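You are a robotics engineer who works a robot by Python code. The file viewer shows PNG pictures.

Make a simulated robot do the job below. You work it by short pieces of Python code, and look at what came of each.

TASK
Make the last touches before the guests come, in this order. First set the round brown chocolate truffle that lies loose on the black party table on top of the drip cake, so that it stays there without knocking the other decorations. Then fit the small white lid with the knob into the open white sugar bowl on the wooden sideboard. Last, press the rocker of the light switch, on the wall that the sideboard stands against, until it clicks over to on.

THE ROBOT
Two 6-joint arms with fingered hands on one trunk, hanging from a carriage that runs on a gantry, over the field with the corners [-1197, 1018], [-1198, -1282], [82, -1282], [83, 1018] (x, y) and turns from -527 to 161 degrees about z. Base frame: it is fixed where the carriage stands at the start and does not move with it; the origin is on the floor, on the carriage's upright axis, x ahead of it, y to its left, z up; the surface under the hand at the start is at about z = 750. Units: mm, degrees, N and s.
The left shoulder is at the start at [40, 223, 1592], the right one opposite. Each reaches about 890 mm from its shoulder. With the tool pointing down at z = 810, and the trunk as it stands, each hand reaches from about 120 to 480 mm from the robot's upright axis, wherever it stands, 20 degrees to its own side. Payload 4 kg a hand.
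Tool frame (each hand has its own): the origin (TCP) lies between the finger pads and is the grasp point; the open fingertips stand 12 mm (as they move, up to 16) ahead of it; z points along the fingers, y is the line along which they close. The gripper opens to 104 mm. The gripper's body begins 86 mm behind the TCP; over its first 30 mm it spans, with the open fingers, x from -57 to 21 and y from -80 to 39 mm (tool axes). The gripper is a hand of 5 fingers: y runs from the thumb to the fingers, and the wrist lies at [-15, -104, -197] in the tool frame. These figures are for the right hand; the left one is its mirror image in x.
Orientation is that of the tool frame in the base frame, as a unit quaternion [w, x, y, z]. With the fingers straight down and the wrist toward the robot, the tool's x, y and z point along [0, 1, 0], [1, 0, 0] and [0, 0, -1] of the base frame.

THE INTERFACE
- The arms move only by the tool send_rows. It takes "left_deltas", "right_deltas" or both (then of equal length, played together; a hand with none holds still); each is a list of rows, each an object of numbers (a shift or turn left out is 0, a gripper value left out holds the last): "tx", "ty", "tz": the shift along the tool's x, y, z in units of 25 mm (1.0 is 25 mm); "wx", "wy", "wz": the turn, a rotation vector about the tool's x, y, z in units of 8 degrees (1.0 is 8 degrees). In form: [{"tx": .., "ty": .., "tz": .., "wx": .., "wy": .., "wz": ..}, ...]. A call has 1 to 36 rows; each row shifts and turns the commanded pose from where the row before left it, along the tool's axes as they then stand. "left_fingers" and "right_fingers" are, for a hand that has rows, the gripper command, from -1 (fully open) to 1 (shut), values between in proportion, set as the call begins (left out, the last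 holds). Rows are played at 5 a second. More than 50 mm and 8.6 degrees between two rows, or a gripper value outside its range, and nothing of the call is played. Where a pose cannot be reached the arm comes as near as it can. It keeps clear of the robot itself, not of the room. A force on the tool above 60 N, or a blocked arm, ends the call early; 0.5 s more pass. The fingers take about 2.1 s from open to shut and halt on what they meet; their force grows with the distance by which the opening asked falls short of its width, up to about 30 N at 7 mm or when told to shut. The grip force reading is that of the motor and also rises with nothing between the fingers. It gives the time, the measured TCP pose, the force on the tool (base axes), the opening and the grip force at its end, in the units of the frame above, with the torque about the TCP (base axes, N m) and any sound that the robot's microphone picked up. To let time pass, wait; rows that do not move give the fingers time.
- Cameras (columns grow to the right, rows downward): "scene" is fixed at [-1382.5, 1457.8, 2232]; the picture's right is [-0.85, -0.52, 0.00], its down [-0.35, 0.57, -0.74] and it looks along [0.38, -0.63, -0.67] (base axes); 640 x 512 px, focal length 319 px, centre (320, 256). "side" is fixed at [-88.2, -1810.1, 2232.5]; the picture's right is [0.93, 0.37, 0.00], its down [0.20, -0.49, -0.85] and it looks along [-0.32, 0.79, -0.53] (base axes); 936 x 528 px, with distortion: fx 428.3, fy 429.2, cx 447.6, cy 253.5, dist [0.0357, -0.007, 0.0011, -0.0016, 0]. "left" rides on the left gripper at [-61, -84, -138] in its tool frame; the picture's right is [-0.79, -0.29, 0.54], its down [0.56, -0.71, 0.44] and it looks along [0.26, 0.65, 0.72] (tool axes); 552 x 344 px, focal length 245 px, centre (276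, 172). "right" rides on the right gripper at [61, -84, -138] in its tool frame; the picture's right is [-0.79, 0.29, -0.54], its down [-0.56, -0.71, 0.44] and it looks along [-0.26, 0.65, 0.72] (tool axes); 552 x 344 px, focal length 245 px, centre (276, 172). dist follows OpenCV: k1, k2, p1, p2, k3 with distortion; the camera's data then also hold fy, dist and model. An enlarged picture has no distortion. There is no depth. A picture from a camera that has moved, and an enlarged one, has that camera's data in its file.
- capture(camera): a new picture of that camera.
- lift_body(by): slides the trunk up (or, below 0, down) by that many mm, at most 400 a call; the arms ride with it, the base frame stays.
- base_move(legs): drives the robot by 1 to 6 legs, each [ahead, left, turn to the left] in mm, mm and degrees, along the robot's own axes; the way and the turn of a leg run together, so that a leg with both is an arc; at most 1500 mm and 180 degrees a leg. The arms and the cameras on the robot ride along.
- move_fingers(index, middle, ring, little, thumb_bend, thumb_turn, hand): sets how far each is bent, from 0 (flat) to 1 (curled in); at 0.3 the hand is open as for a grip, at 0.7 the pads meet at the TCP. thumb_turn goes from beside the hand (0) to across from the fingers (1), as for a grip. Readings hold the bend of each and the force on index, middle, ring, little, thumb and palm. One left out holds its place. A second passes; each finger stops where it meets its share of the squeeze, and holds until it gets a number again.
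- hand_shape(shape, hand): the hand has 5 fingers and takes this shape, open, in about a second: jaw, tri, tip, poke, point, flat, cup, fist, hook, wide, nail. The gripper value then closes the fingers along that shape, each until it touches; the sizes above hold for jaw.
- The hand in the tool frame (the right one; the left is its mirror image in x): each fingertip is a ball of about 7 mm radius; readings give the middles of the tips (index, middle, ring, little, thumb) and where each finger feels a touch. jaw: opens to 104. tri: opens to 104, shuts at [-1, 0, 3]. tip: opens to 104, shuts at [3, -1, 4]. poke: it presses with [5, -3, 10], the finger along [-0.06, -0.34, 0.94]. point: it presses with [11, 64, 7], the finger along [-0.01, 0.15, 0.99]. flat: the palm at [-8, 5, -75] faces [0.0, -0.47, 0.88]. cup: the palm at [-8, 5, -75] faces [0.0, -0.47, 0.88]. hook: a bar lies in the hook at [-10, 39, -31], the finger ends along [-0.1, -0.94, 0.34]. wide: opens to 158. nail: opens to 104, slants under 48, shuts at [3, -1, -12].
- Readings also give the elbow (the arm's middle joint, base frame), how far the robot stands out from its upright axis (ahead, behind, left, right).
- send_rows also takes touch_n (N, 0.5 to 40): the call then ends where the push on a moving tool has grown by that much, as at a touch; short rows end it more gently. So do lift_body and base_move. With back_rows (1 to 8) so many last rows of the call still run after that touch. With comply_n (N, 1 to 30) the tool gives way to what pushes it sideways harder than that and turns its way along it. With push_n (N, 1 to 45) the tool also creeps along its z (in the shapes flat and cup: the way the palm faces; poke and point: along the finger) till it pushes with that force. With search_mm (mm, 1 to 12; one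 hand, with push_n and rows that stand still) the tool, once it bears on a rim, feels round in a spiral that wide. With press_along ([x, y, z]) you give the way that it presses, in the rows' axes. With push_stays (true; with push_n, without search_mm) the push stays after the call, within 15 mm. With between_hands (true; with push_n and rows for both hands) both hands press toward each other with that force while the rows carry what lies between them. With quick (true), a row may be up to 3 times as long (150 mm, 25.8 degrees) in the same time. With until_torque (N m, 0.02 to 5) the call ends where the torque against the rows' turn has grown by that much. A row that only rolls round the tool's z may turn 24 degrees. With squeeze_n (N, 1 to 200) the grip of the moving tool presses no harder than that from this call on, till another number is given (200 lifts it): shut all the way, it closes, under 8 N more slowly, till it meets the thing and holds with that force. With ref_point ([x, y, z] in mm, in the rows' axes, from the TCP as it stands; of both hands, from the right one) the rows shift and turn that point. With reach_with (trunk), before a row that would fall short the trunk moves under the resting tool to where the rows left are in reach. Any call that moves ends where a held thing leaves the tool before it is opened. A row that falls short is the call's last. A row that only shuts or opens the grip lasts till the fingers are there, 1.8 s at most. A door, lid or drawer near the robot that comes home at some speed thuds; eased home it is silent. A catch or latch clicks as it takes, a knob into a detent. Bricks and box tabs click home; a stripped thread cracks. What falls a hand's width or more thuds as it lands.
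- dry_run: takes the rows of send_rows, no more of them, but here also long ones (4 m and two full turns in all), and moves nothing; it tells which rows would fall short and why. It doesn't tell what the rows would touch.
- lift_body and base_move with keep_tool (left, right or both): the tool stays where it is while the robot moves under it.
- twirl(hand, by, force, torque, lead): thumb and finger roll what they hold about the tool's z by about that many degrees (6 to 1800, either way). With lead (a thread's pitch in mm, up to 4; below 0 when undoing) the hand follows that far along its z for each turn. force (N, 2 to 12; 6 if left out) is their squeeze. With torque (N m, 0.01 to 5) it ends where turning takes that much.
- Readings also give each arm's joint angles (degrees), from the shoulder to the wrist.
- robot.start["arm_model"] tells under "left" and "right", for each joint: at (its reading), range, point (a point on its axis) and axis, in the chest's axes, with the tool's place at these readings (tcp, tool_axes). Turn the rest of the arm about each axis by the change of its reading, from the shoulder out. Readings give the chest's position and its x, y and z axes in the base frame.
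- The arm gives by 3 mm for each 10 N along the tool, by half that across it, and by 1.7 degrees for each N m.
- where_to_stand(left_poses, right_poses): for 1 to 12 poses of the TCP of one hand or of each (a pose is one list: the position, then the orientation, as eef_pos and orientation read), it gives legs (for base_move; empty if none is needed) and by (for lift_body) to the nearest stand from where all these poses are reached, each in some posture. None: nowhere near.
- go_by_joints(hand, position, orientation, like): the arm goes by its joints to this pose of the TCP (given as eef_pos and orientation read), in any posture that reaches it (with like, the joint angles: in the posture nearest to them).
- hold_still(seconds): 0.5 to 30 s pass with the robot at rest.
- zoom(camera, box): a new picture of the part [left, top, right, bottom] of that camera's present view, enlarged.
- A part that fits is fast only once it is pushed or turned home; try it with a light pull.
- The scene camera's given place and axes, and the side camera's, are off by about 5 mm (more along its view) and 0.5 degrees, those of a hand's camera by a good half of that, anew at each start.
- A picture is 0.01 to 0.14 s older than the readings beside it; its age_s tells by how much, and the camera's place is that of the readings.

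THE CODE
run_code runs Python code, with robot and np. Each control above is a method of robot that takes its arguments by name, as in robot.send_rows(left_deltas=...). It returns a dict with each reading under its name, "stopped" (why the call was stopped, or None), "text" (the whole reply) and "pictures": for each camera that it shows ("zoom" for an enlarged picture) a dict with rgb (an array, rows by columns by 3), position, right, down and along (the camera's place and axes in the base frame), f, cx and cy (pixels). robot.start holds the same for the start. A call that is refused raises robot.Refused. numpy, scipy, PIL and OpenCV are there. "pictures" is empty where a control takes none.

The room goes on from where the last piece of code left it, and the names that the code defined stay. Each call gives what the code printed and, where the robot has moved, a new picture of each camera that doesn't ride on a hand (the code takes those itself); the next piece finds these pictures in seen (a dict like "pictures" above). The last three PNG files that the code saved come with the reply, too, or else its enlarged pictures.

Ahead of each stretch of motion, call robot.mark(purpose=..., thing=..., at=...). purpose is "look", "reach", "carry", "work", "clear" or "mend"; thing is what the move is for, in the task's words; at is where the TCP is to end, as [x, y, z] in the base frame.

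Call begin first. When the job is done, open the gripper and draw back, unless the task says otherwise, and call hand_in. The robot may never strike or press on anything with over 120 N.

Request:
begin()

```text
The code runs in /workdir/runs/start0.
clock: 0.0
left_eef_pos: [316.4, 390.4, 1130.3]
left_orientation: [0.0, 0.707, 0.707, 0.001]
left_ft_force: [-0.4, 0.2, 0.3]
left_ft_torque: [-0.01, 0.03, -0.03]
left_width: 103.8
left_gripper_force: 0.1
left_shape: jaw
left_bend: [0.3, 0.3, 0.3, 0.3, 0.3, 0.98]
left_finger forces: [0.0, 0.0, 0.1, 0.0, 0.1, 0.0]
left_fingertips: [[-10.7, 57.8, 3.1], [9.4, 58.9, 4.1], [31.2, 59.1, -0.2], [55.0, 54.4, -17.6], [-0.3, -59.0, 2.7]]
left_joint angles: [-41.3, 47.2, 0.0, 127.1, 12.0, -45.7, 38.1]
left_elbow: [-92.2, 473.5, 1398.1]
right_eef_pos: [646.4, 27.1, 1084.7]
right_orientation: [0.001, 0.707, 0.707, 0.0]
right_ft_force: [-0.8, -0.3, 0.5]
right_ft_torque: [-0.04, -0.01, 0.03]
right_width: 103.9
right_gripper_force: 0.0
right_shape: jaw
right_bend: [0.3, 0.3, 0.3, 0.3, 0.3, 0.98]
right_finger forces: [0.0, 0.1, 0.1, 0.0, 0.1, 0.0]
right_fingertips: [[11.2, 57.5, 3.6], [-10.5, 59.4, 4.1], [-30.3, 58.6, -0.4], [-55.2, 55.2, -18.0], [-0.3, -58.3, 1.7]]
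right_joint angles: [36.6, -17.7, 0.0, 47.1, 156.3, 49.2, -164.1]
right_elbow: [260.0, -120.0, 1346.8]
trunk travel left (down, up): [-765.0, 35.0]
robot x, y, heading: [1.6, 3.1, 0.5]
stands out: [723.0, 166.0, 556.0, 293.0]
chest position: [0.7, -1.0, 1593.4]
chest axes: [[1.0, 0.0, 0.0], [0.0, 1.0, 0.0], [0.0, 0.0, 1.0]]
at 0 s; pictures: scene, side
```

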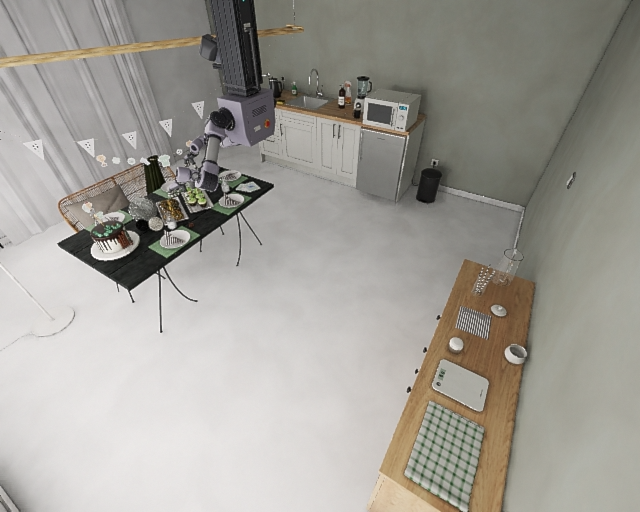

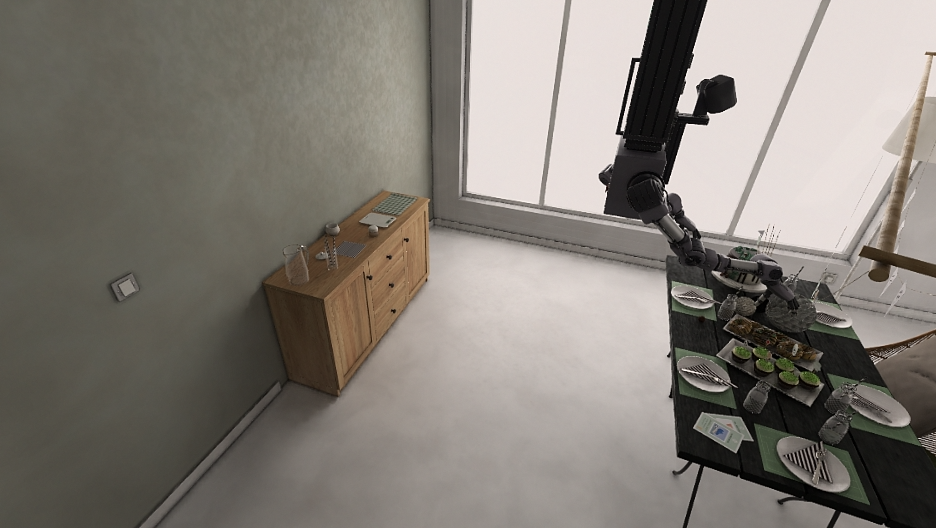

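```python
from PIL import Image
import json
print(robot.start.keys())
print(robot.start['arm_model'])
for k,v in robot.start['pictures'].items():
    print(k,{a:b for a,b in v.items() if a!='rgb'}, v['rgb'].shape)
def save(p,name,scale=1):
    im=Image.fromarray(p['rgb'].astype(np.uint8))
    if scale!=1: im=im.resize((int(im.width*scale),int(im.height*scale)),Image.LANCZOS)
    im.save(name)
z1=robot.zoom(camera='scene',box=[50,150,280,310]); 
print(z1['text'])
save(z1['pictures']['zoom'],'z1.png')
L=robot.capture(camera='left');R=robot.capture(camera='right')
save(L['pictures']['left'],'l.png',2);save(R['pictures']['right'],'r.png',2)
```

```text
dict_keys(['stopped', 'text', 'clock', 'left_eef_pos', 'left_orientation', 'left_ft_force', 'left_ft_torque', 'left_width', 'left_gripper_force', 'left_shape', 'left_bend', 'left_finger forces', 'left_fingertips', 'left_joint angles', 'left_elbow', 'right_eef_pos', 'right_orientation', 'right_ft_force', 'right_ft_torque', 'right_width', 'right_gripper_force', 'right_shape', 'right_bend', 'right_finger forces', 'right_fingertips', 'right_joint angles', 'right_elbow', 'trunk travel left (down, up)', 'robot x, y, heading', 'stands out', 'chest position', 'chest axes', 'pictures', 'arm_model'])
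{'left': {'at': [-41.3, 47.15, 0.0, 127.11, 12.01, -45.74, 38.11], 'range': [[-66.0, 170.0], [-23.0, 147.0], [0.0, 0.0], [2.0, 144.0], [-164.0, 164.0], [-115.0, 115.0], [-172.0, 172.0]], 'point': [[40.0, 152.3, 0.0], [40.0, 223.0, 0.0], [-6.3, 298.7, -52.7], [-91.7, 475.3, -195.8], [-2.9, 449.3, -241.7], [210.7, 405.6, -264.3], [243.8, 405.6, -308.2]], 'axis': [[0.0, -1.0, 0.0], [0.7512, 0.0, -0.66], [0.0, 0.0, 0.0], [-0.4839, -0.6801, -0.5508], [-0.8699, 0.4424, 0.2181], [-0.4931, -0.7868, -0.3711], [-0.6018, 0.0005, 0.7987]], 'slides': [False, False, False, False, False, False, False], 'tcp': [315.1, 390.5, -461.5], 'tool_axes': [[0.0003, 1.0, -0.0004], [1.0, -0.0003, 0.0], [0.0, -0.0004, -1.0]]}, 'right': {'at': [36.56, -17.72, 0.0, 47.13, 156.27, 49.18, -164.12], 'range': [[-66.0, 170.0], [-23.0, 147.0], [0.0, 0.0], [2.0, 144.0], [-164.0, 164.0], [-115.0, 115.0], [-172.0, 172.0]], 'point': [[40.0, -152.4, 0.0], [40.0, -223.0, 0.0], [98.6, -191.6, -79.0], [259.6, -118.2, -245.2], [352.0, -91.0, -282.8], [543.0, 12.7, -310.7], [576.1, 12.7, -354.7]], 'axis': [[0.0, -1.0, 0.0], [-0.8032, 0.0, -0.5957], [0.0, 0.0, 0.0], [0.1813, -0.9525, -0.2445], [0.9747, 0.2071, -0.084], [-0.2186, 0.9618, -0.1648], [0.6018, -0.0001, -0.7987]], 'slides': [False, False, False, False, False, False, False], 'tcp': [647.4, 27.7, -508.0], 'tool_axes': [[0.0, 1.0, -0.0001], [1.0, 0.0, 0.0], [0.0, -0.0001, -1.0]]}}
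scene {'position': array([-1382.5,  1457.8,  2232. ]), 'right': array([-0.8543, -0.5198,  0.    ]), 'down': array([-0.3497,  0.5748, -0.7398]), 'along': array([ 0.3846, -0.632 , -0.6728]), 'f': 318.6, 'cx': 320.0, 'cy': 256.0, 'age_s': 0.109} (512, 640, 3)
right {'position': array([ 563. ,   87.9, 1220.1]), 'right': array([ 0.2887, -0.7894,  0.5417]), 'down': array([-0.7055, -0.5579, -0.437 ]), 'along': array([ 0.6472, -0.256 , -0.718 ]), 'f': 244.7, 'cx': 276.0, 'cy': 172.0, 'age_s': 0.106} (344, 552, 3)
left {'position': array([ 231.2,  328.5, 1266.5]), 'right': array([-0.288 , -0.7898, -0.5415]), 'down': array([-0.7062,  0.5571, -0.4369]), 'along': array([ 0.6468,  0.2566, -0.7182]), 'f': 244.7, 'cx': 276.0, 'cy': 172.0, 'age_s': 0.104} (344, 552, 3)
side {'position': array([  -88.2, -1810.1,  2232.5]), 'right': array([0.9279, 0.3728, 0.    ]), 'down': array([ 0.1969, -0.4901, -0.8492]), 'along': array([-0.3166,  0.7879, -0.5281]), 'f': 428.3, 'cx': 447.6, 'cy': 253.5, 'fy': 429.2, 'dist': array([ 0.0357, -0.007 ,  0.0011, -0.0016,  0.    ]), 'model': 'radial', 'age_s': 0.095} (528, 936, 3)
2.78 times; it has an f, cx and cy of its own
at 0 s; pictures: z1.png, l.png, r.png
```

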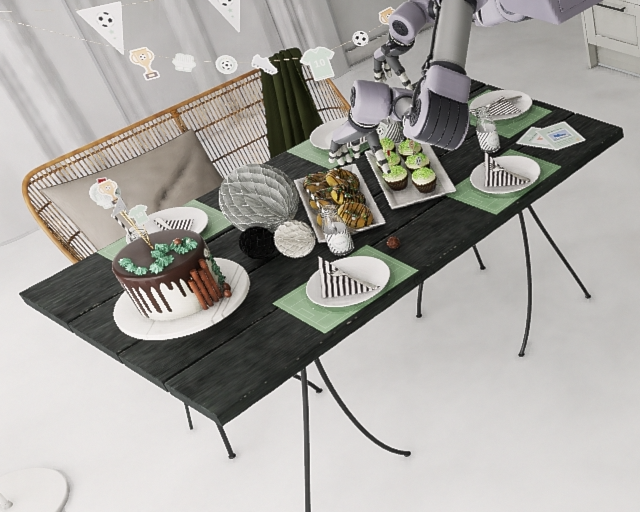

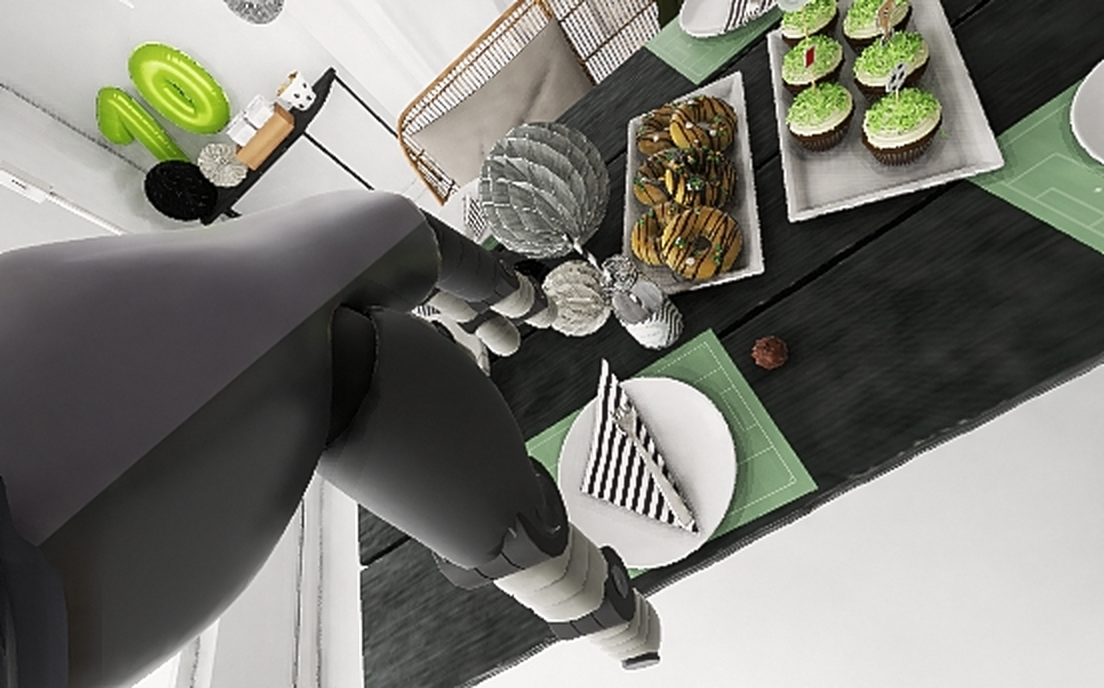

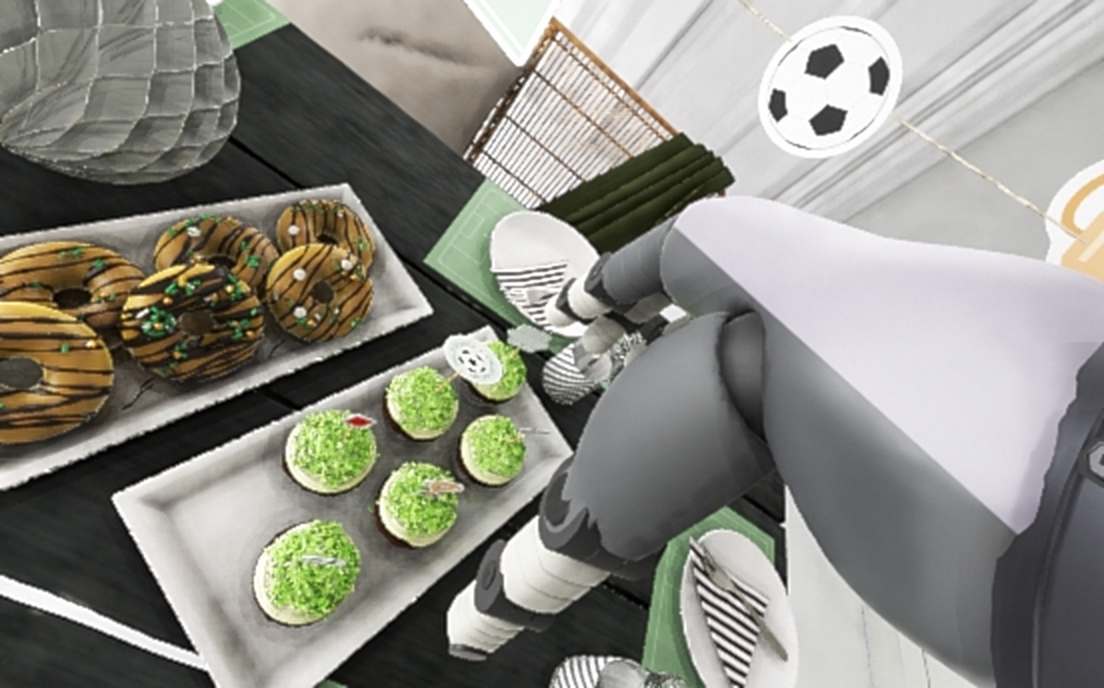

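```python
def Z(cam,box,name=None,scale=1):
    r=robot.zoom(camera=cam,box=box); p=r['pictures']['zoom']
    if name: save(p,name,scale)
    return p
zc=Z('scene',[80,195,160,275],'a.png',1.5)
zs=Z('side',[680,215,820,330],'b.png')
zl=Z('left',[335,136,435,216],'c.png')
for p in (zc,zs,zl): print({a:b for a,b in p.items() if a!='rgb'}, p['rgb'].shape)
```

```text
{'position': array([-1382.5,  1457.8,  2232. ]), 'right': array([-0.8543, -0.5198,  0.    ]), 'down': array([-0.3497,  0.5748, -0.7398]), 'along': array([ 0.3846, -0.632 , -0.6728]), 'f': 2039.2, 'cx': 1600.0, 'cy': 390.4, 'age_s': 0.109} (512, 640, 3)
{'position': array([  -88.2, -1810.1,  2232.5]), 'right': array([0.9279, 0.3728, 0.    ]), 'down': array([ 0.1969, -0.4901, -0.8492]), 'along': array([-0.3166,  0.7879, -0.5281]), 'f': 1978.5, 'cx': -909.4, 'cy': 176.8, 'age_s': 0.095} (526, 936, 3)
{'position': array([ 231.2,  328.5, 1266.5]), 'right': array([-0.288 , -0.7898, -0.5415]), 'down': array([-0.7062,  0.5571, -0.4369]), 'along': array([ 0.6468,  0.2566, -0.7182]), 'f': 1052.1, 'cx': -192.7, 'cy': 154.8, 'age_s': 0.104} (344, 552, 3)
at 0 s; pictures: a.png, b.png, c.png
```

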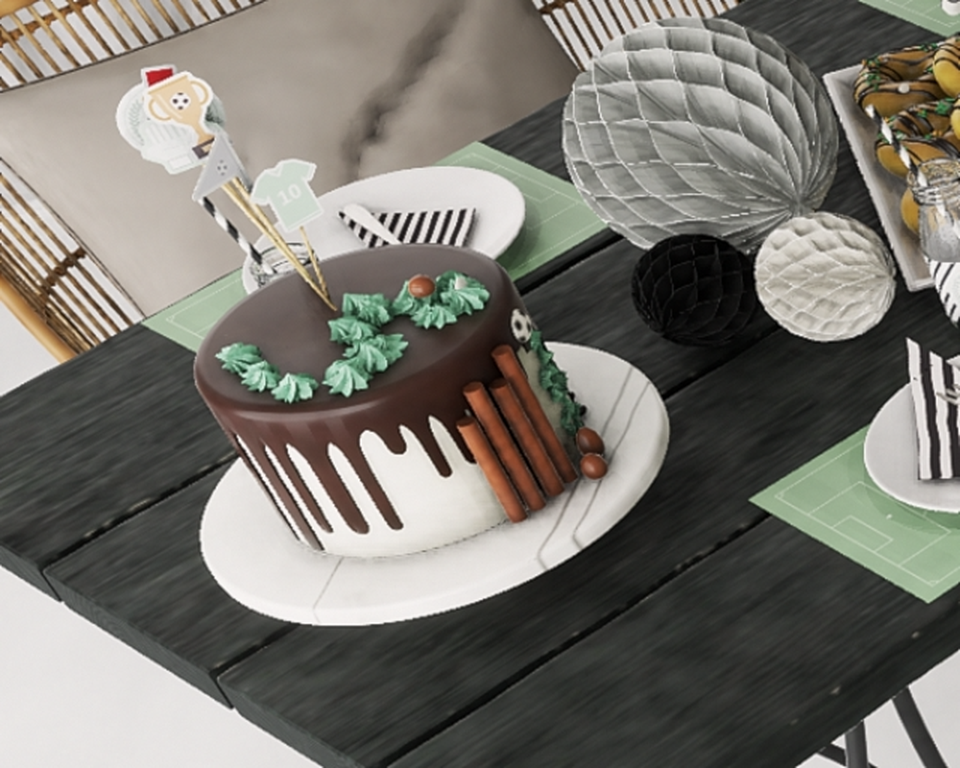

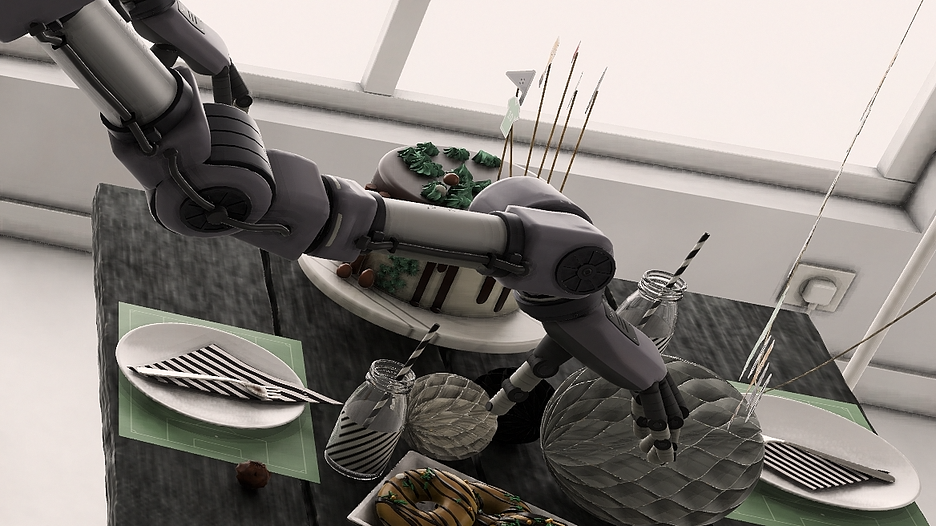

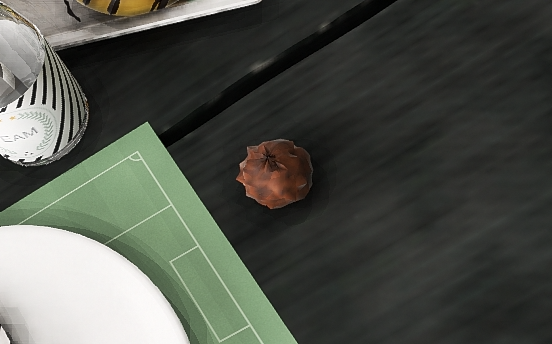

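```python
from scipy.spatial.transform import Rotation as Rot
import cv2
def ray(p,u,v):
    fy=p.get('fy',p['f'])
    x=(u-p['cx'])/p['f']; y=(v-p['cy'])/fy
    if 'dist' in p:
        K=np.array([[p['f'],0,p['cx']],[0,fy,p['cy']],[0,0,1]])
        x,y=cv2.undistortPoints(np.array([[[u,v]]],float),K,np.array(p['dist']))[0,0]
    d=np.array(p['along'])+x*np.array(p['right'])+y*np.array(p['down'])
    return np.array(p['position'],float),d/np.linalg.norm(d)
def tri(*obs):
    A=np.zeros((3,3));b=np.zeros(3);rs=[]
    for p,u,v in obs:
        o,d=ray(p,u,v);M=np.eye(3)-np.outer(d,d);A+=M;b+=M@o;rs.append((o,d))
    X=np.linalg.solve(A,b)
    return X.round(1),[round(float(np.linalg.norm(np.cross(X-o,d))),1) for o,d in rs]
def onz(p,u,v,z):
    o,d=ray(p,u,v);return (o+d*(z-o[2])/d[2]).round(1)
def proj(p,X):
    d=np.array(X,float)-p['position']
    x=d@p['right']/(d@p['along']);y=d@p['down']/(d@p['along'])
    if 'dist' in p:
        k1,k2,p1,p2,k3=p['dist'];r2=x*x+y*y;c=1+k1*r2+k2*r2*r2
        x,y=x*c+2*p1*x*y+p2*(r2+2*x*x),y*c+p1*(r2+2*y*y)+2*p2*x*y
    return np.array([p['cx']+p['f']*x,p['cy']+p.get('fy',p['f'])*y])
z1p=z1['pictures']['zoom']
print(tri((zl,275,174),(zs,251,475),(z1p,393,242)))
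print(tri((zl,275,174),(zs,251,475)))
print(tri((zl,275,174),(z1p,393,242)))
print('mat corner',tri((zl,148,122),(zs,320,483)), onz(zl,148,122,750), onz(zs,320,483,750))
print(onz(zl,275,174,765))
# cake: brown ball on top
print('ball top',tri((zc,421/1.5,286/1.5),(zs,451,180)))
print('ball plate',tri((zc,593/1.5,466/1.5),(zs,345,271)), tri((zc,590/1.5,441/1.5),(zs,367,279)))
print('shirt',tri((zc,287/1.5,195/1.5),(zs,510,117)))
print('flag',tri((zc,222/1.5,165/1.5),(zs,522,83)))
zc2=Z('scene',[85,200,135,250],'a.png',1.5)
zs2=Z('side',[725,218,790,283],'b.png',1.3)
zt=Z('scene',[165,200,215,240],'c.png')
```

```text
(array([492.4, 285. , 759.1]), [3.8, 2.7, 1.4])
(array([492.3, 284.3, 760.8]), [3.1, 3.1])
(array([498.2, 282.8, 754. ]), [1.4, 1.4])
mat corner (array([568.7, 318.5, 746.3]), [2.3, 2.3]) [569.  318.8 750. ] [564.7 311.2 750. ]
[493.6 284.8 765. ]
ball top (array([687.8, 708.1, 953.8]), [0.9, 0.9])
ball plate (array([613.2, 690.7, 810.7]), [1.5, 1.5]) (array([635.3, 675.9, 813.9]), [1.2, 1.2])
shirt (array([ 729.4,  740.5, 1034.5]), [0.5, 0.5])
flag (array([ 734.5,  764.5, 1070.5]), [0.1, 0.1])
at 0 s; pictures: a.png, b.png, c.png
```

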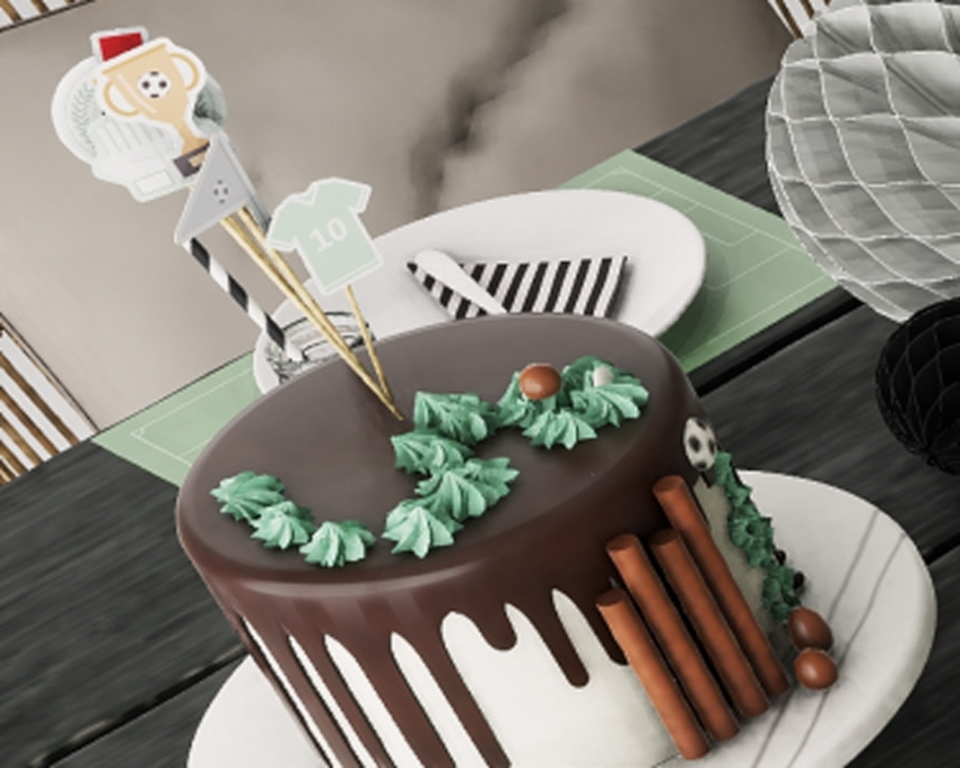

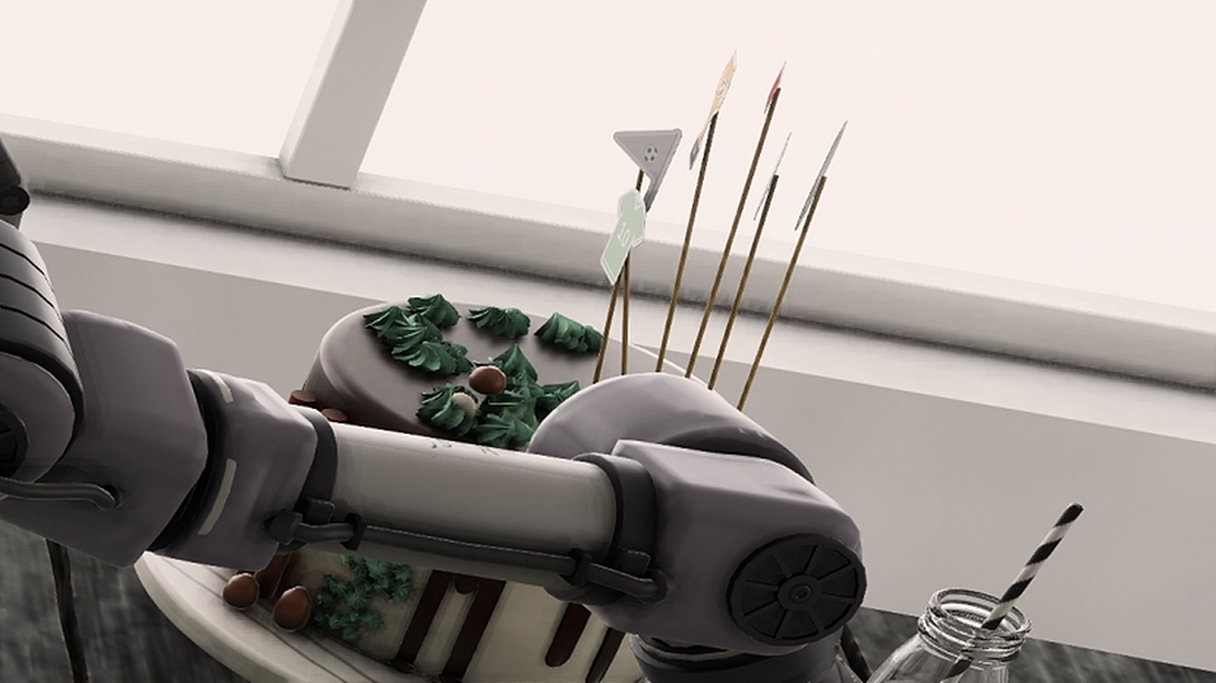

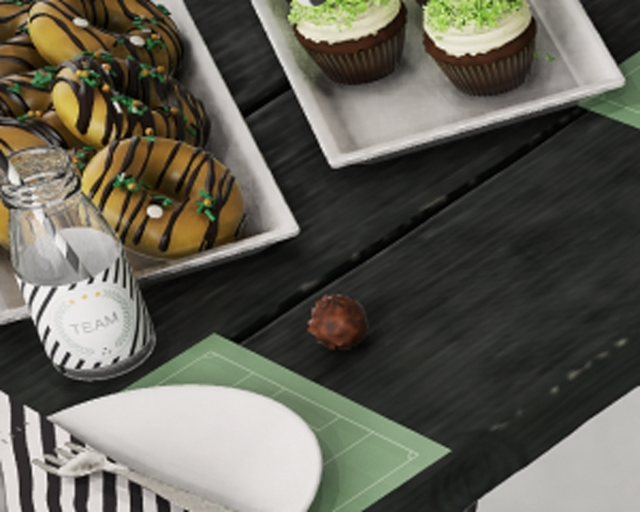

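```python
def topview(p,z,x0,x1,y0,y1,s=3,name=None,grid=20):
    # image: right = -y, down = -x
    W=int((y1-y0)*s);H=int((x1-x0)*s)
    yy=y1-np.arange(W)/s;xx=x1-np.arange(H)/s
    X,Y=np.meshgrid(xx,yy,indexing='ij')
    D=np.stack([X,Y,np.full_like(X,z)],-1)-p['position']
    a=D@p['along'];u=p['cx']+p['f']*(D@p['right'])/a;v=p['cy']+p.get('fy',p['f'])*(D@p['down'])/a
    im=cv2.remap(p['rgb'].astype(np.uint8),u.astype(np.float32),v.astype(np.float32),cv2.INTER_CUBIC)
    im=np.ascontiguousarray(im)
    for x in range(int(np.ceil(x0/grid))*grid,int(x1)+1,grid):
        r=int((x1-x)*s);cv2.line(im,(0,r),(12,r),(255,255,0),1);cv2.putText(im,str(x),(14,r+4),0,0.4,(255,255,0),1)
        for y in range(int(np.ceil(y0/grid))*grid,int(y1)+1,grid):
            cv2.circle(im,(int((y1-y)*s),r),1,(255,255,0),-1)
    for y in range(int(np.ceil(y0/grid))*grid,int(y1)+1,grid):
        c=int((y1-y)*s);cv2.line(im,(c,0),(c,12),(255,255,0),1);cv2.putText(im,str(y),(c-12,24),0,0.4,(255,255,0),1)
    if name: Image.fromarray(im).save(name)
    return im
a=topview(zc2,935,600,900,600,900,2.5); b=topview(zs2,935,600,900,600,900,2.5)
Image.fromarray(np.hstack([a,b])).save('a.png')
zb=Z('scene',[430,240,560,400],'b.png',1.5)
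zb2=Z('side',[270,190,420,300],'c.png',1.3)
```

```text
at 0 s; pictures: a.png, b.png, c.png
```

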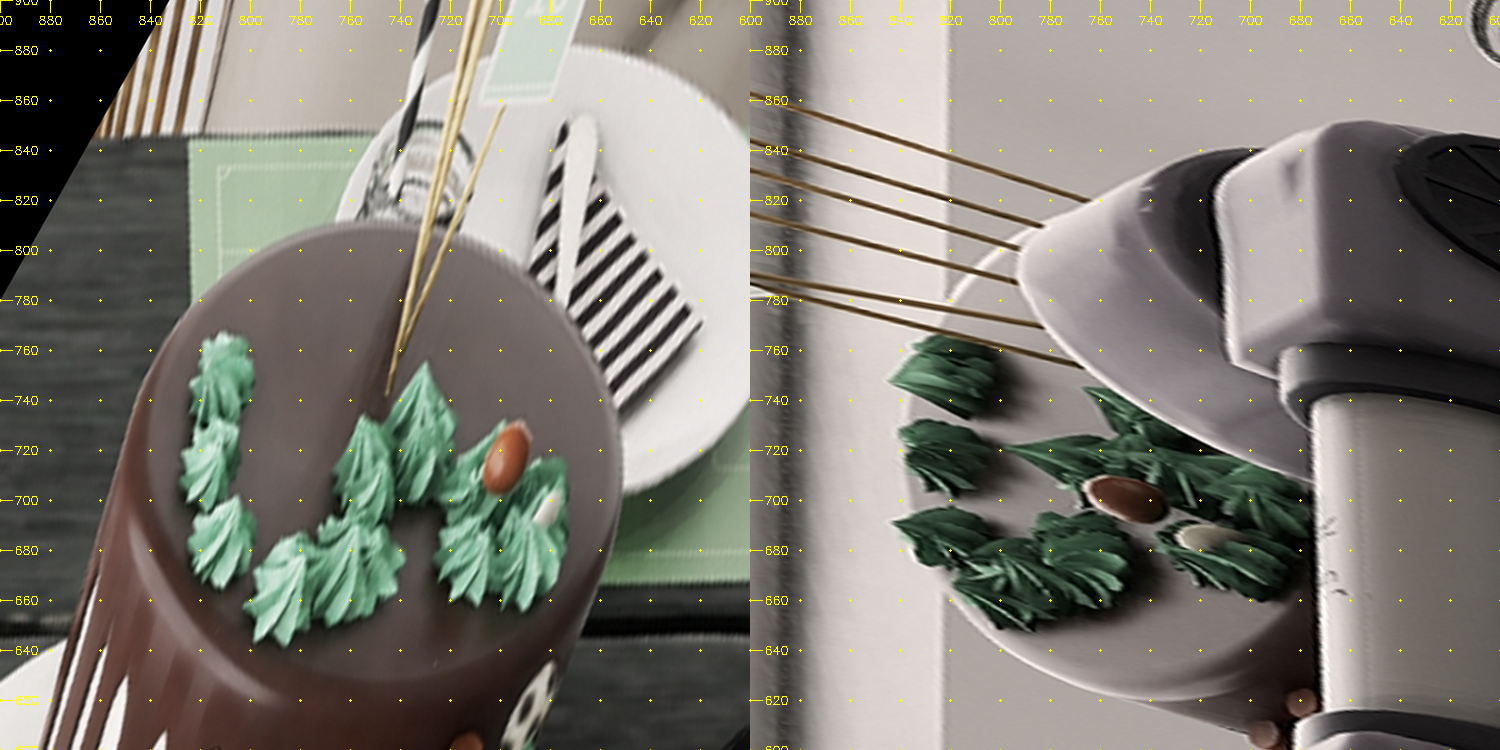

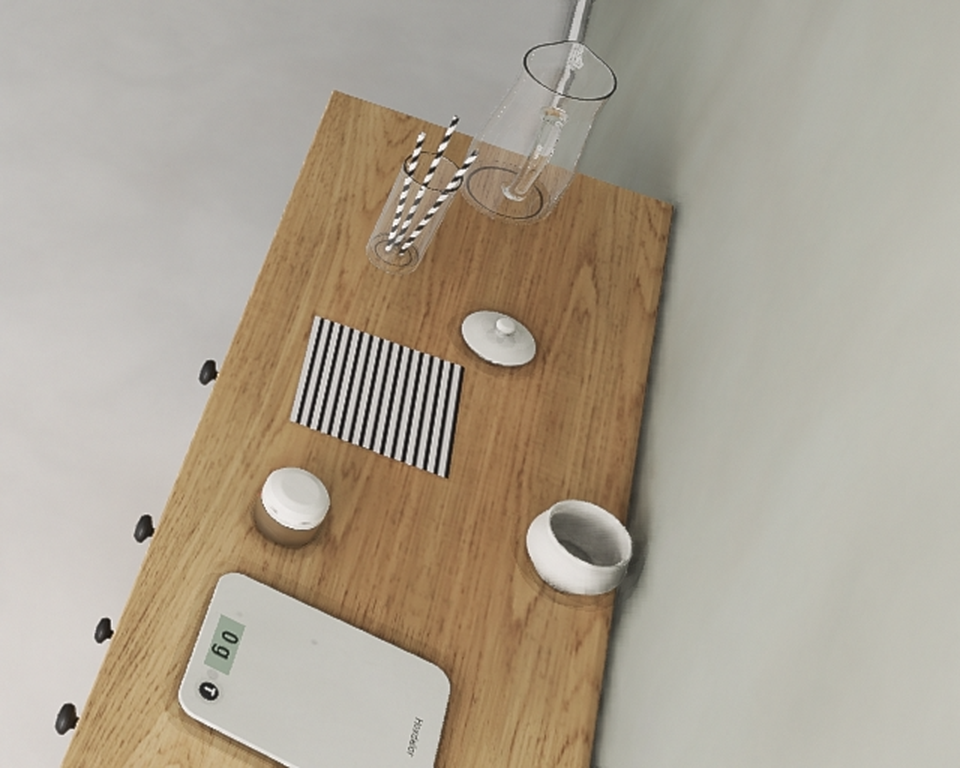

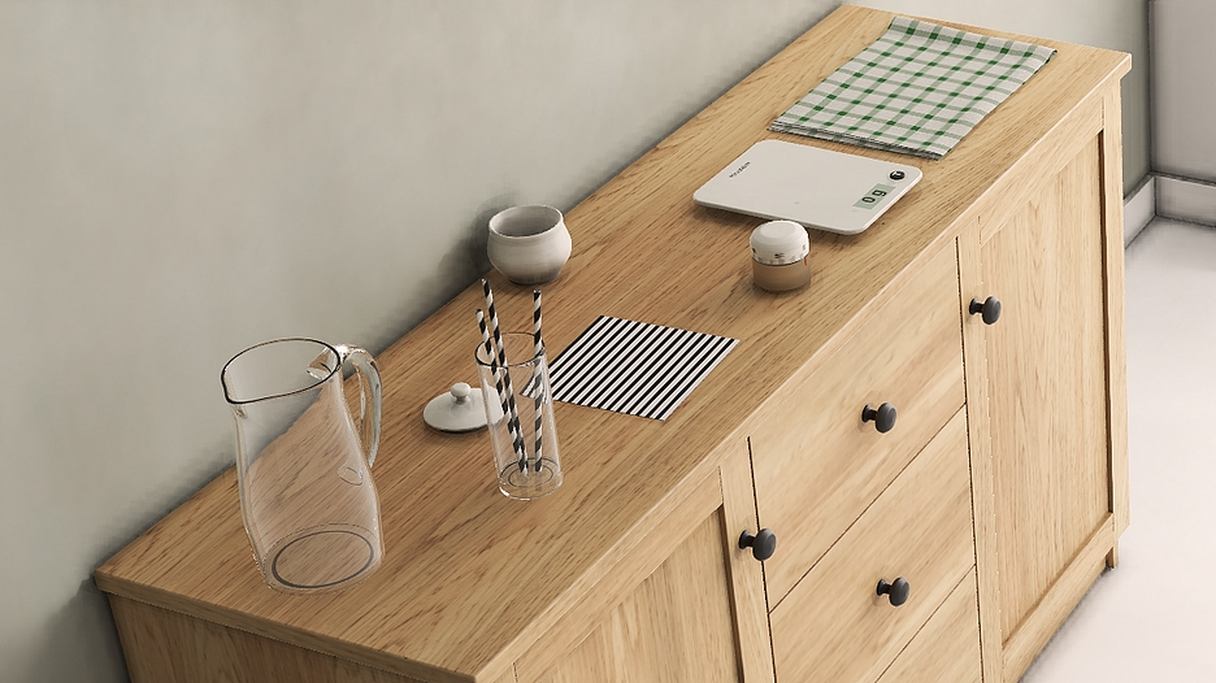

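```python
sl=Z('scene',[482,298,514,324]); sb=Z('scene',[500,341,532,367])
dl=Z('side',[306,245,340,265]); db=Z('side',[316,219,350,239])
Image.fromarray(np.vstack([np.hstack([sl['rgb'],sb['rgb']])]).astype(np.uint8)).save('a.png')
Image.fromarray(np.vstack([dl['rgb'],db['rgb']]).astype(np.uint8)).save('b.png')
sw1=Z('scene',[555,168,587,194]); sw2=Z('side',[100,268,150,306])
h=min(sw1['rgb'].shape[0],sw2['rgb'].shape[0])
Image.fromarray(np.hstack([sw1['rgb'][:h],sw2['rgb'][:h]]).astype(np.uint8)).save('c.png')
print(sl['rgb'].shape,dl['rgb'].shape,sw1['rgb'].shape,sw2['rgb'].shape)
```

```text
(512, 640, 3) (526, 936, 3) (512, 640, 3) (526, 936, 3)
at 0 s; pictures: a.png, b.png, c.png
```

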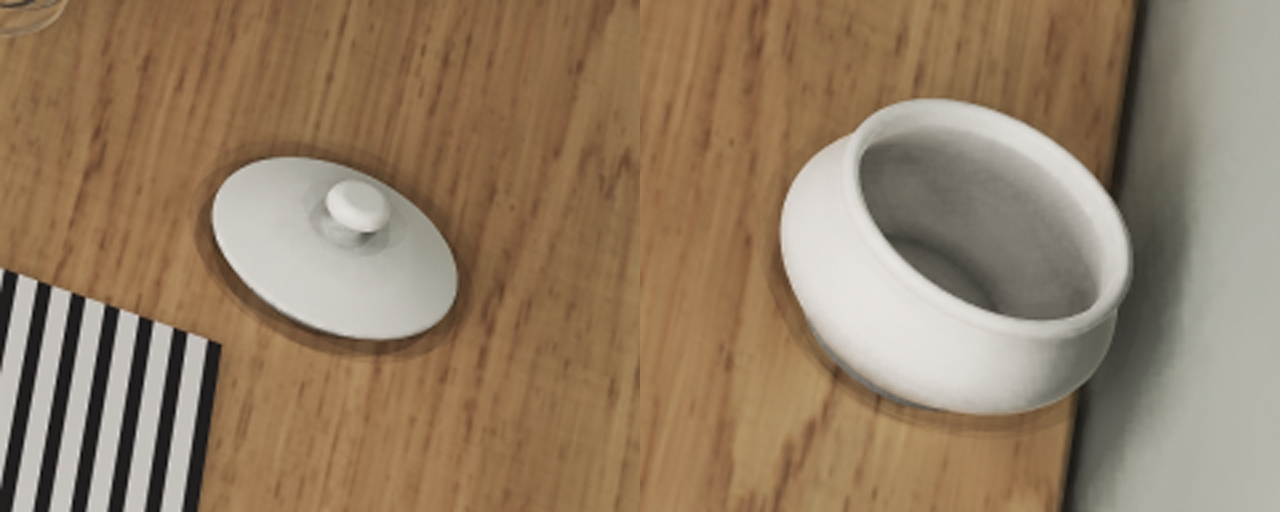

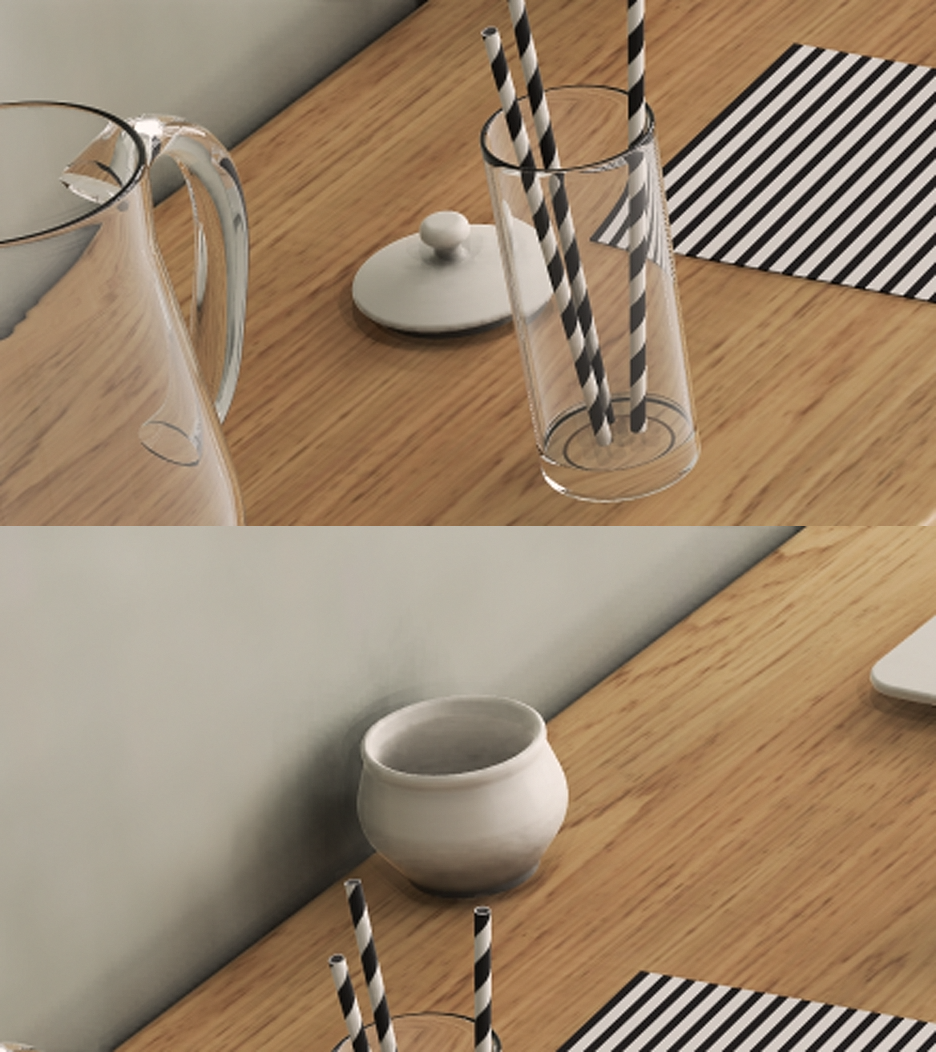

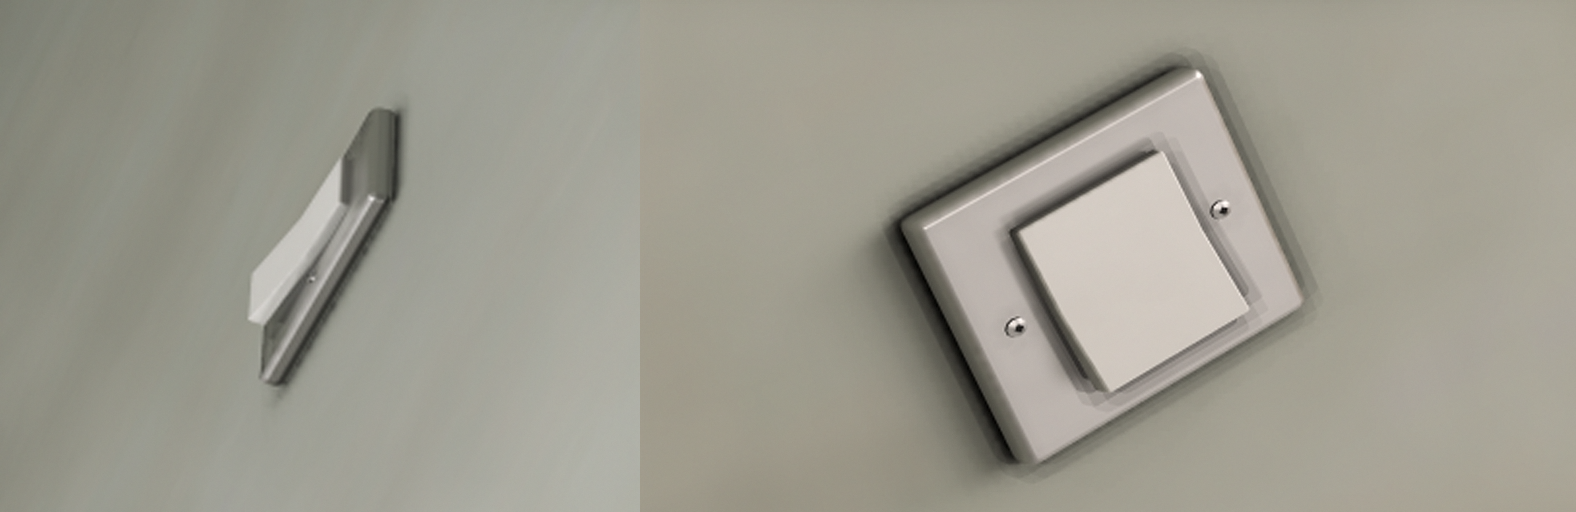

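```python
print('knob',tri((sl,358,206),(dl,444,231)))
print('lid centre',tri((sl,335,248),(dl,455,278)))
print('bowl rim',tri((sb,987-640,217),(db,454,740-526)))
print('napkin corner',tri((zb,448/1.5,477/1.5),(zb2,604/1.3,316/1.3)),tri((zb,290/1.5,420/1.5),(zb2,739/1.3,340/1.3)),tri((zb,315/1.5,316/1.5),(zb2,664/1.3,420/1.3)))
print('sb corner wall',tri((zb,672/1.5,204/1.5),(zb2,95/1.3,571/1.3)))
print('sb corner front',tri((zb,334/1.5,91/1.5),(zb2,473/1.3,680/1.3)))
print('glass top',tri((zb,433/1.5,172/1.5),(zb2,510/1.3,350/1.3)),'straw',tri((zb,456/1.5,118/1.5),(zb2,485/1.3,281/1.3)),tri((zb,475/1.5,152/1.5),(zb2,479/1.3,311/1.3)),tri((zb,421/1.5,134/1.5),(zb2,538/1.3,292/1.3)))
print('jug top',tri((zb,570/1.5,70/1.5),(zb2,281/1.3,370/1.3)))
print('timer',tri((zb,295/1.5,492/1.5),(zb2,779/1.3,232/1.3)))
print('screw',tri((sw1,311,280),(sw2,1221-640,209)))
print('rocker corners',tri((sw1,341,203),(sw2,1163-640,153)),tri((sw1,249,319),(sw2,1249-640,306)),tri((sw1,252,273),(sw2,1110-640,391)),tri((sw1,342,158),(sw2,1018-640,233)))
print('plate corners',tri((sw1,372,197),(sw2,1198-640,74)),tri((sw1,262,378),(sw2,1302-640,300)))
```

```text
knob (array([-1654.7,    -6.9,   834.4]), [2.8, 2.8])
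lid centre (array([-1654.8,    -6.1,   812. ]), [3.3, 3.3])
bowl rim (array([-1761.7,   266.5,   866.6]), [3.0, 3.0])
napkin corner (array([-1639.4,   215. ,   804.7]), [4.1, 4.1]) (array([-1478. ,   226. ,   803.4]), [1.7, 1.7]) (array([-1466. ,    61.8,   803.8]), [2.1, 2.1])
sb corner wall (array([-1809.1,  -355.4,   805.5]), [2.9, 2.9])
sb corner front (array([-1394.1,  -357. ,   800.6]), [2.0, 2.0])
glass top (array([-1523.2,   -81.3,   952.4]), [2.3, 2.3]) straw (array([-1523.7,   -93.7,  1030.8]), [1.6, 1.6]) (array([-1550.3,   -86.8,   993.4]), [5.8, 5.8]) (array([-1493.3,   -65.2,  1012.5]), [2.2, 2.2])
jug top (array([-1622.1,  -267.7,  1014.2]), [3.3, 3.3])
timer (array([-1501.6,   360.6,   859.3]), [0.7, 0.7])
screw (array([-1804.5,  -949.5,  1199.7]), [2.1, 2.1])
rocker corners (array([-1801. ,  -959.3,  1227.8]), [2.9, 2.9]) (array([-1793.9,  -959.2,  1174.1]), [2.3, 2.3]) (array([-1793.6, -1002.6,  1174. ]), [2.6, 2.6]) (array([-1800.8, -1002.5,  1228.2]), [2.6, 2.6])
plate corners (array([-1806. ,  -939.2,  1241.3]), [2.7, 2.7]) (array([-1805.2,  -939.7,  1159.9]), [2.5, 2.5])
at 0 s; pictures: none, as the robot has not moved
```

```python
from scipy.optimize import least_squares
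AM=robot.start['arm_model']
def q2R(q): return Rot.from_quat([q[1],q[2],q[3],q[0]]).as_matrix()
def R2q(R):
    q=Rot.from_matrix(R).as_quat(); return [float(q[3]),float(q[0]),float(q[1]),float(q[2])]
def fk(hand,q,pts=False):
    m=AM[hand];R=np.eye(3);t=np.zeros(3);P=[]
    for i in range(7):
        p=np.array(m['point'][i]);a=np.array(m['axis'][i]);P.append(R@p+t)
        if np.linalg.norm(a)<.5: continue
        Ri=Rot.from_rotvec(a/np.linalg.norm(a)*np.radians(q[i]-m['at'][i])).as_matrix()
        t=R@(p-Ri@p)+t;R=R@Ri
    T=R@np.array(m['tcp'])+t;RT=R@np.array(m['tool_axes']).T
    return (T,RT,P) if pts else (T,RT)
def Rz(a): return Rot.from_euler('z',a,degrees=True).as_matrix()
def Rx(a): return Rot.from_euler('x',a,degrees=True).as_matrix()
def Ry(a): return Rot.from_euler('y',a,degrees=True).as_matrix()
R0=np.array([[0,1,0],[1,0,0],[0,0,-1]],float).T
idx=[0,1,3,4,5,6]
def ik(hand,P,R,chest,head,q0):
    Pc=Rz(-head)@(np.array(P,float)-chest);Rc=Rz(-head)@R
    rg=np.array(AM[hand]['range'])[idx]
    def f(x):
        q=np.zeros(7);q[idx]=x;T,RT=fk(hand,q)
        return np.r_[T-Pc,300*Rot.from_matrix(RT@Rc.T).as_rotvec()]
    s=least_squares(f,np.clip(np.array(q0,float)[idx],rg[:,0]+.01,rg[:,1]-.01),bounds=(rg[:,0],rg[:,1]))
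    q=np.zeros(7);q[idx]=s.x
    return q.round(1),round(float(np.linalg.norm(s.fun)),1)
qr=robot.start['right_joint angles'];ql=robot.start['left_joint angles']
# lean toward -y : body goes to -y, z points toward +y
def Rt(yaw,lean,pitch=0): return Rz(yaw)@Rx(lean)@Ry(-pitch)@R0
print(Rt(0,20)[:,2],Rt(0,0,20)[:,2])
flip=[30,10,0,60,-20,-50,15]
for name,P,R,ch in [('truffle',[493,285,766],Rt(0,20),[0,400,1443]),('truffle',[493,285,766],Rt(0,20),[0,300,1443]),('truffle',[493,285,766],Rt(0,20),[0,500,1443]),('cake',[757,700,952],Rt(5,20),[80,850,1443]),('cake',[757,700,952],Rt(5,20),[80,750,1443]),('cake',[757,700,952],Rt(5,20),[80,950,1443])]:
    print(name,ch,ik('right',P,R,np.array(ch),0,qr),ik('right',P,R,np.array(ch),0,flip))
print('straw top',tri((zs,437,326),(z1p,322,215)), 'bottle mouth',tri((zs,391,371),(zt,40,165)))
print('ball',tri((zs,652,447),(zc,700/1.5,135/1.5)))
```

```text
[ 0.          0.34202014 -0.93969262] [ 0.34202014  0.         -0.93969262]
truffle [0, 400, 1443] (array([   9.9,   -6. ,    0. ,   51.3,  164. ,   19.5, -155.8]), 95.2) (array([  8.1,  -9.2,   0. ,  60.2,  15.2, -31.5,  -5.5]), 0.0)
truffle [0, 300, 1443] (array([  14.1,  -12.2,    0. ,   43.7,  164. ,   18.1, -157.8]), 59.0) (array([ 10.9, -19.2,   0. ,  49.7,  -3.2, -23. ,   6.4]), 0.0)
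truffle [0, 500, 1443] (array([   9.4,    1.7,    0. ,   49.3,  164. ,   13.5, -150.9]), 127.3) (array([  8.2,   2.1,   0. ,  62.3,  31.5, -35.6, -13. ]), 0.0)
cake [80, 850, 1443] (array([  36.1,   -6.4,    0. ,   50.8,  164. ,   47.3, -162. ]), 138.6) (array([ 36.6,  -4.2,   0. ,  53.3,  18.3, -53.9,  -2.9]), 0.0)
cake [80, 750, 1443] (array([  38.2,  -12.4,    0. ,   45.6,  164. ,   44.6, -160.9]), 101.7) (array([ 38.2, -14.2,   0. ,  47.4,   6.3, -48.2,   4.2]), 0.0)
cake [80, 950, 1443] (array([  59.3,    2.4,    0. ,    2. ,  164. ,   21.7, -158.6]), 160.9) (array([ 38.5,   6.2,   0. ,  50.5,  31. , -55.8, -10.5]), 0.0)
straw top (array([618.2, 400.3, 899.7]), [34.2, 34.2]) bottle mouth (array([601.7, 366.3, 879.7]), [1.7, 1.7])
ball (array([874.7, 397.1, 833.4]), [1.3, 1.3])
at 0 s; pictures: none, as the robot has not moved
```

```python
ch=np.array([0,360,1593.])
Rg=Rt(0,22)
Ptr=np.array([493,285,766.])
Ppre=Ptr-Rg[:,2]*110+[0,0,170]
q1,e=ik('right',Ppre,Rg,ch,0,flip);print(Ppre,q1,e)
for s in np.linspace(0,1,11):
    q=np.array(qr)*(1-s)+q1*s;T,RT,P=fk('right',q,True)
    print(round(s,1),(T+ch).round(),RT[:,2].round(2),(P[5]+ch).round(),(P[3]+ch).round())
print('shirt', tri((zc2,330/1.5,178/1.5),(zs2,630/1.3,190/1.3)),tri((zc2,383/1.5,262/1.5),(zs2,614/1.3,283/1.3)),tri((zc2,320/1.5,295/1.5),(zs2,601/1.3,262/1.3)),tri((zc2,372/1.5,186/1.5),(zs2,645/1.3,215/1.3)))
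print('flag', tri((zc2,176/1.5,240/1.5),(zs2,614/1.3,133/1.3)),tri((zc2,222/1.5,130/1.5),(zs2,681/1.3,130/1.3)),tri((zc2,268/1.5,222/1.5),(zs2,649/1.3,208/1.3)))
print('trophy', tri((zc2,152/1.5,85/1.5),(zs2,722/1.3,90/1.3)),'red',tri((zc2,120/1.5,45/1.5),(zs2,777/1.3,85/1.3)))
zx=Z('scene',[125,170,185,230],'a.png',1.5)
zy=Z('side',[660,270,860,420],'b.png',1.3)
```

```text
[ 493.          243.79327472 1037.990224  ] [  1.3 -12.    0.   90.7   9.5 -54.9   0.7] 0.0
0.0 [ 648.  388. 1085.] [-0.  0. -1.] [ 543.  373. 1282.] [ 260.  242. 1348.]
0.1 [ 682.  351. 1091.] [ 0.24 -0.03 -0.97] [ 532.  358. 1257.] [ 245.  238. 1334.]
0.2 [ 706.  326. 1110.] [ 0.47 -0.03 -0.88] [ 520.  340. 1234.] [ 229.  235. 1321.]
0.3 [ 716.  314. 1132.] [ 0.65  0.03 -0.76] [ 508.  318. 1214.] [ 212.  232. 1309.]
0.4 [ 712.  315. 1149.] [ 0.75  0.13 -0.65] [ 495.  294. 1199.] [ 195.  229. 1298.]
0.5 [ 695.  323. 1154.] [ 0.76  0.27 -0.6 ] [ 480.  268. 1189.] [ 177.  225. 1288.]
0.6 [ 666.  331. 1144.] [ 0.68  0.4  -0.61] [ 465.  242. 1184.] [ 158.  222. 1280.]
0.7 [ 630.  330. 1121.] [ 0.55  0.48 -0.69] [ 448.  217. 1184.] [ 139.  219. 1272.]
0.8 [ 588.  316. 1091.] [ 0.37  0.5  -0.79] [ 429.  193. 1190.] [ 119.  215. 1266.]
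0.9 [ 541.  287. 1061.] [ 0.18  0.45 -0.87] [ 409.  173. 1201.] [  99.  212. 1261.]
1.0 [ 493.  243. 1038.] [ 0.    0.37 -0.93] [ 388.  156. 1215.] [  78.  209. 1257.]
shirt (array([ 719.7,  731.9, 1063.7]), [2.6, 2.6]) (array([ 728.7,  726.3, 1013.4]), [1.8, 1.8]) (array([ 728.7,  754. , 1012. ]), [0.5, 0.5]) (array([ 724.6,  718.7, 1053.6]), [6.4, 6.4])
flag (array([ 722.5,  793.7, 1067.2]), [1.5, 1.5]) (array([ 737.3,  752.9, 1092.7]), [1.6, 1.6]) (array([ 738.9,  754.3, 1046.4]), [1.1, 1.1])
trophy (array([ 750.7,  762.7, 1114.8]), [0.6, 0.6]) red (array([ 771.4,  758.6, 1124.4]), [0.0, 0.0])
at 0 s; pictures: a.png, b.png
```

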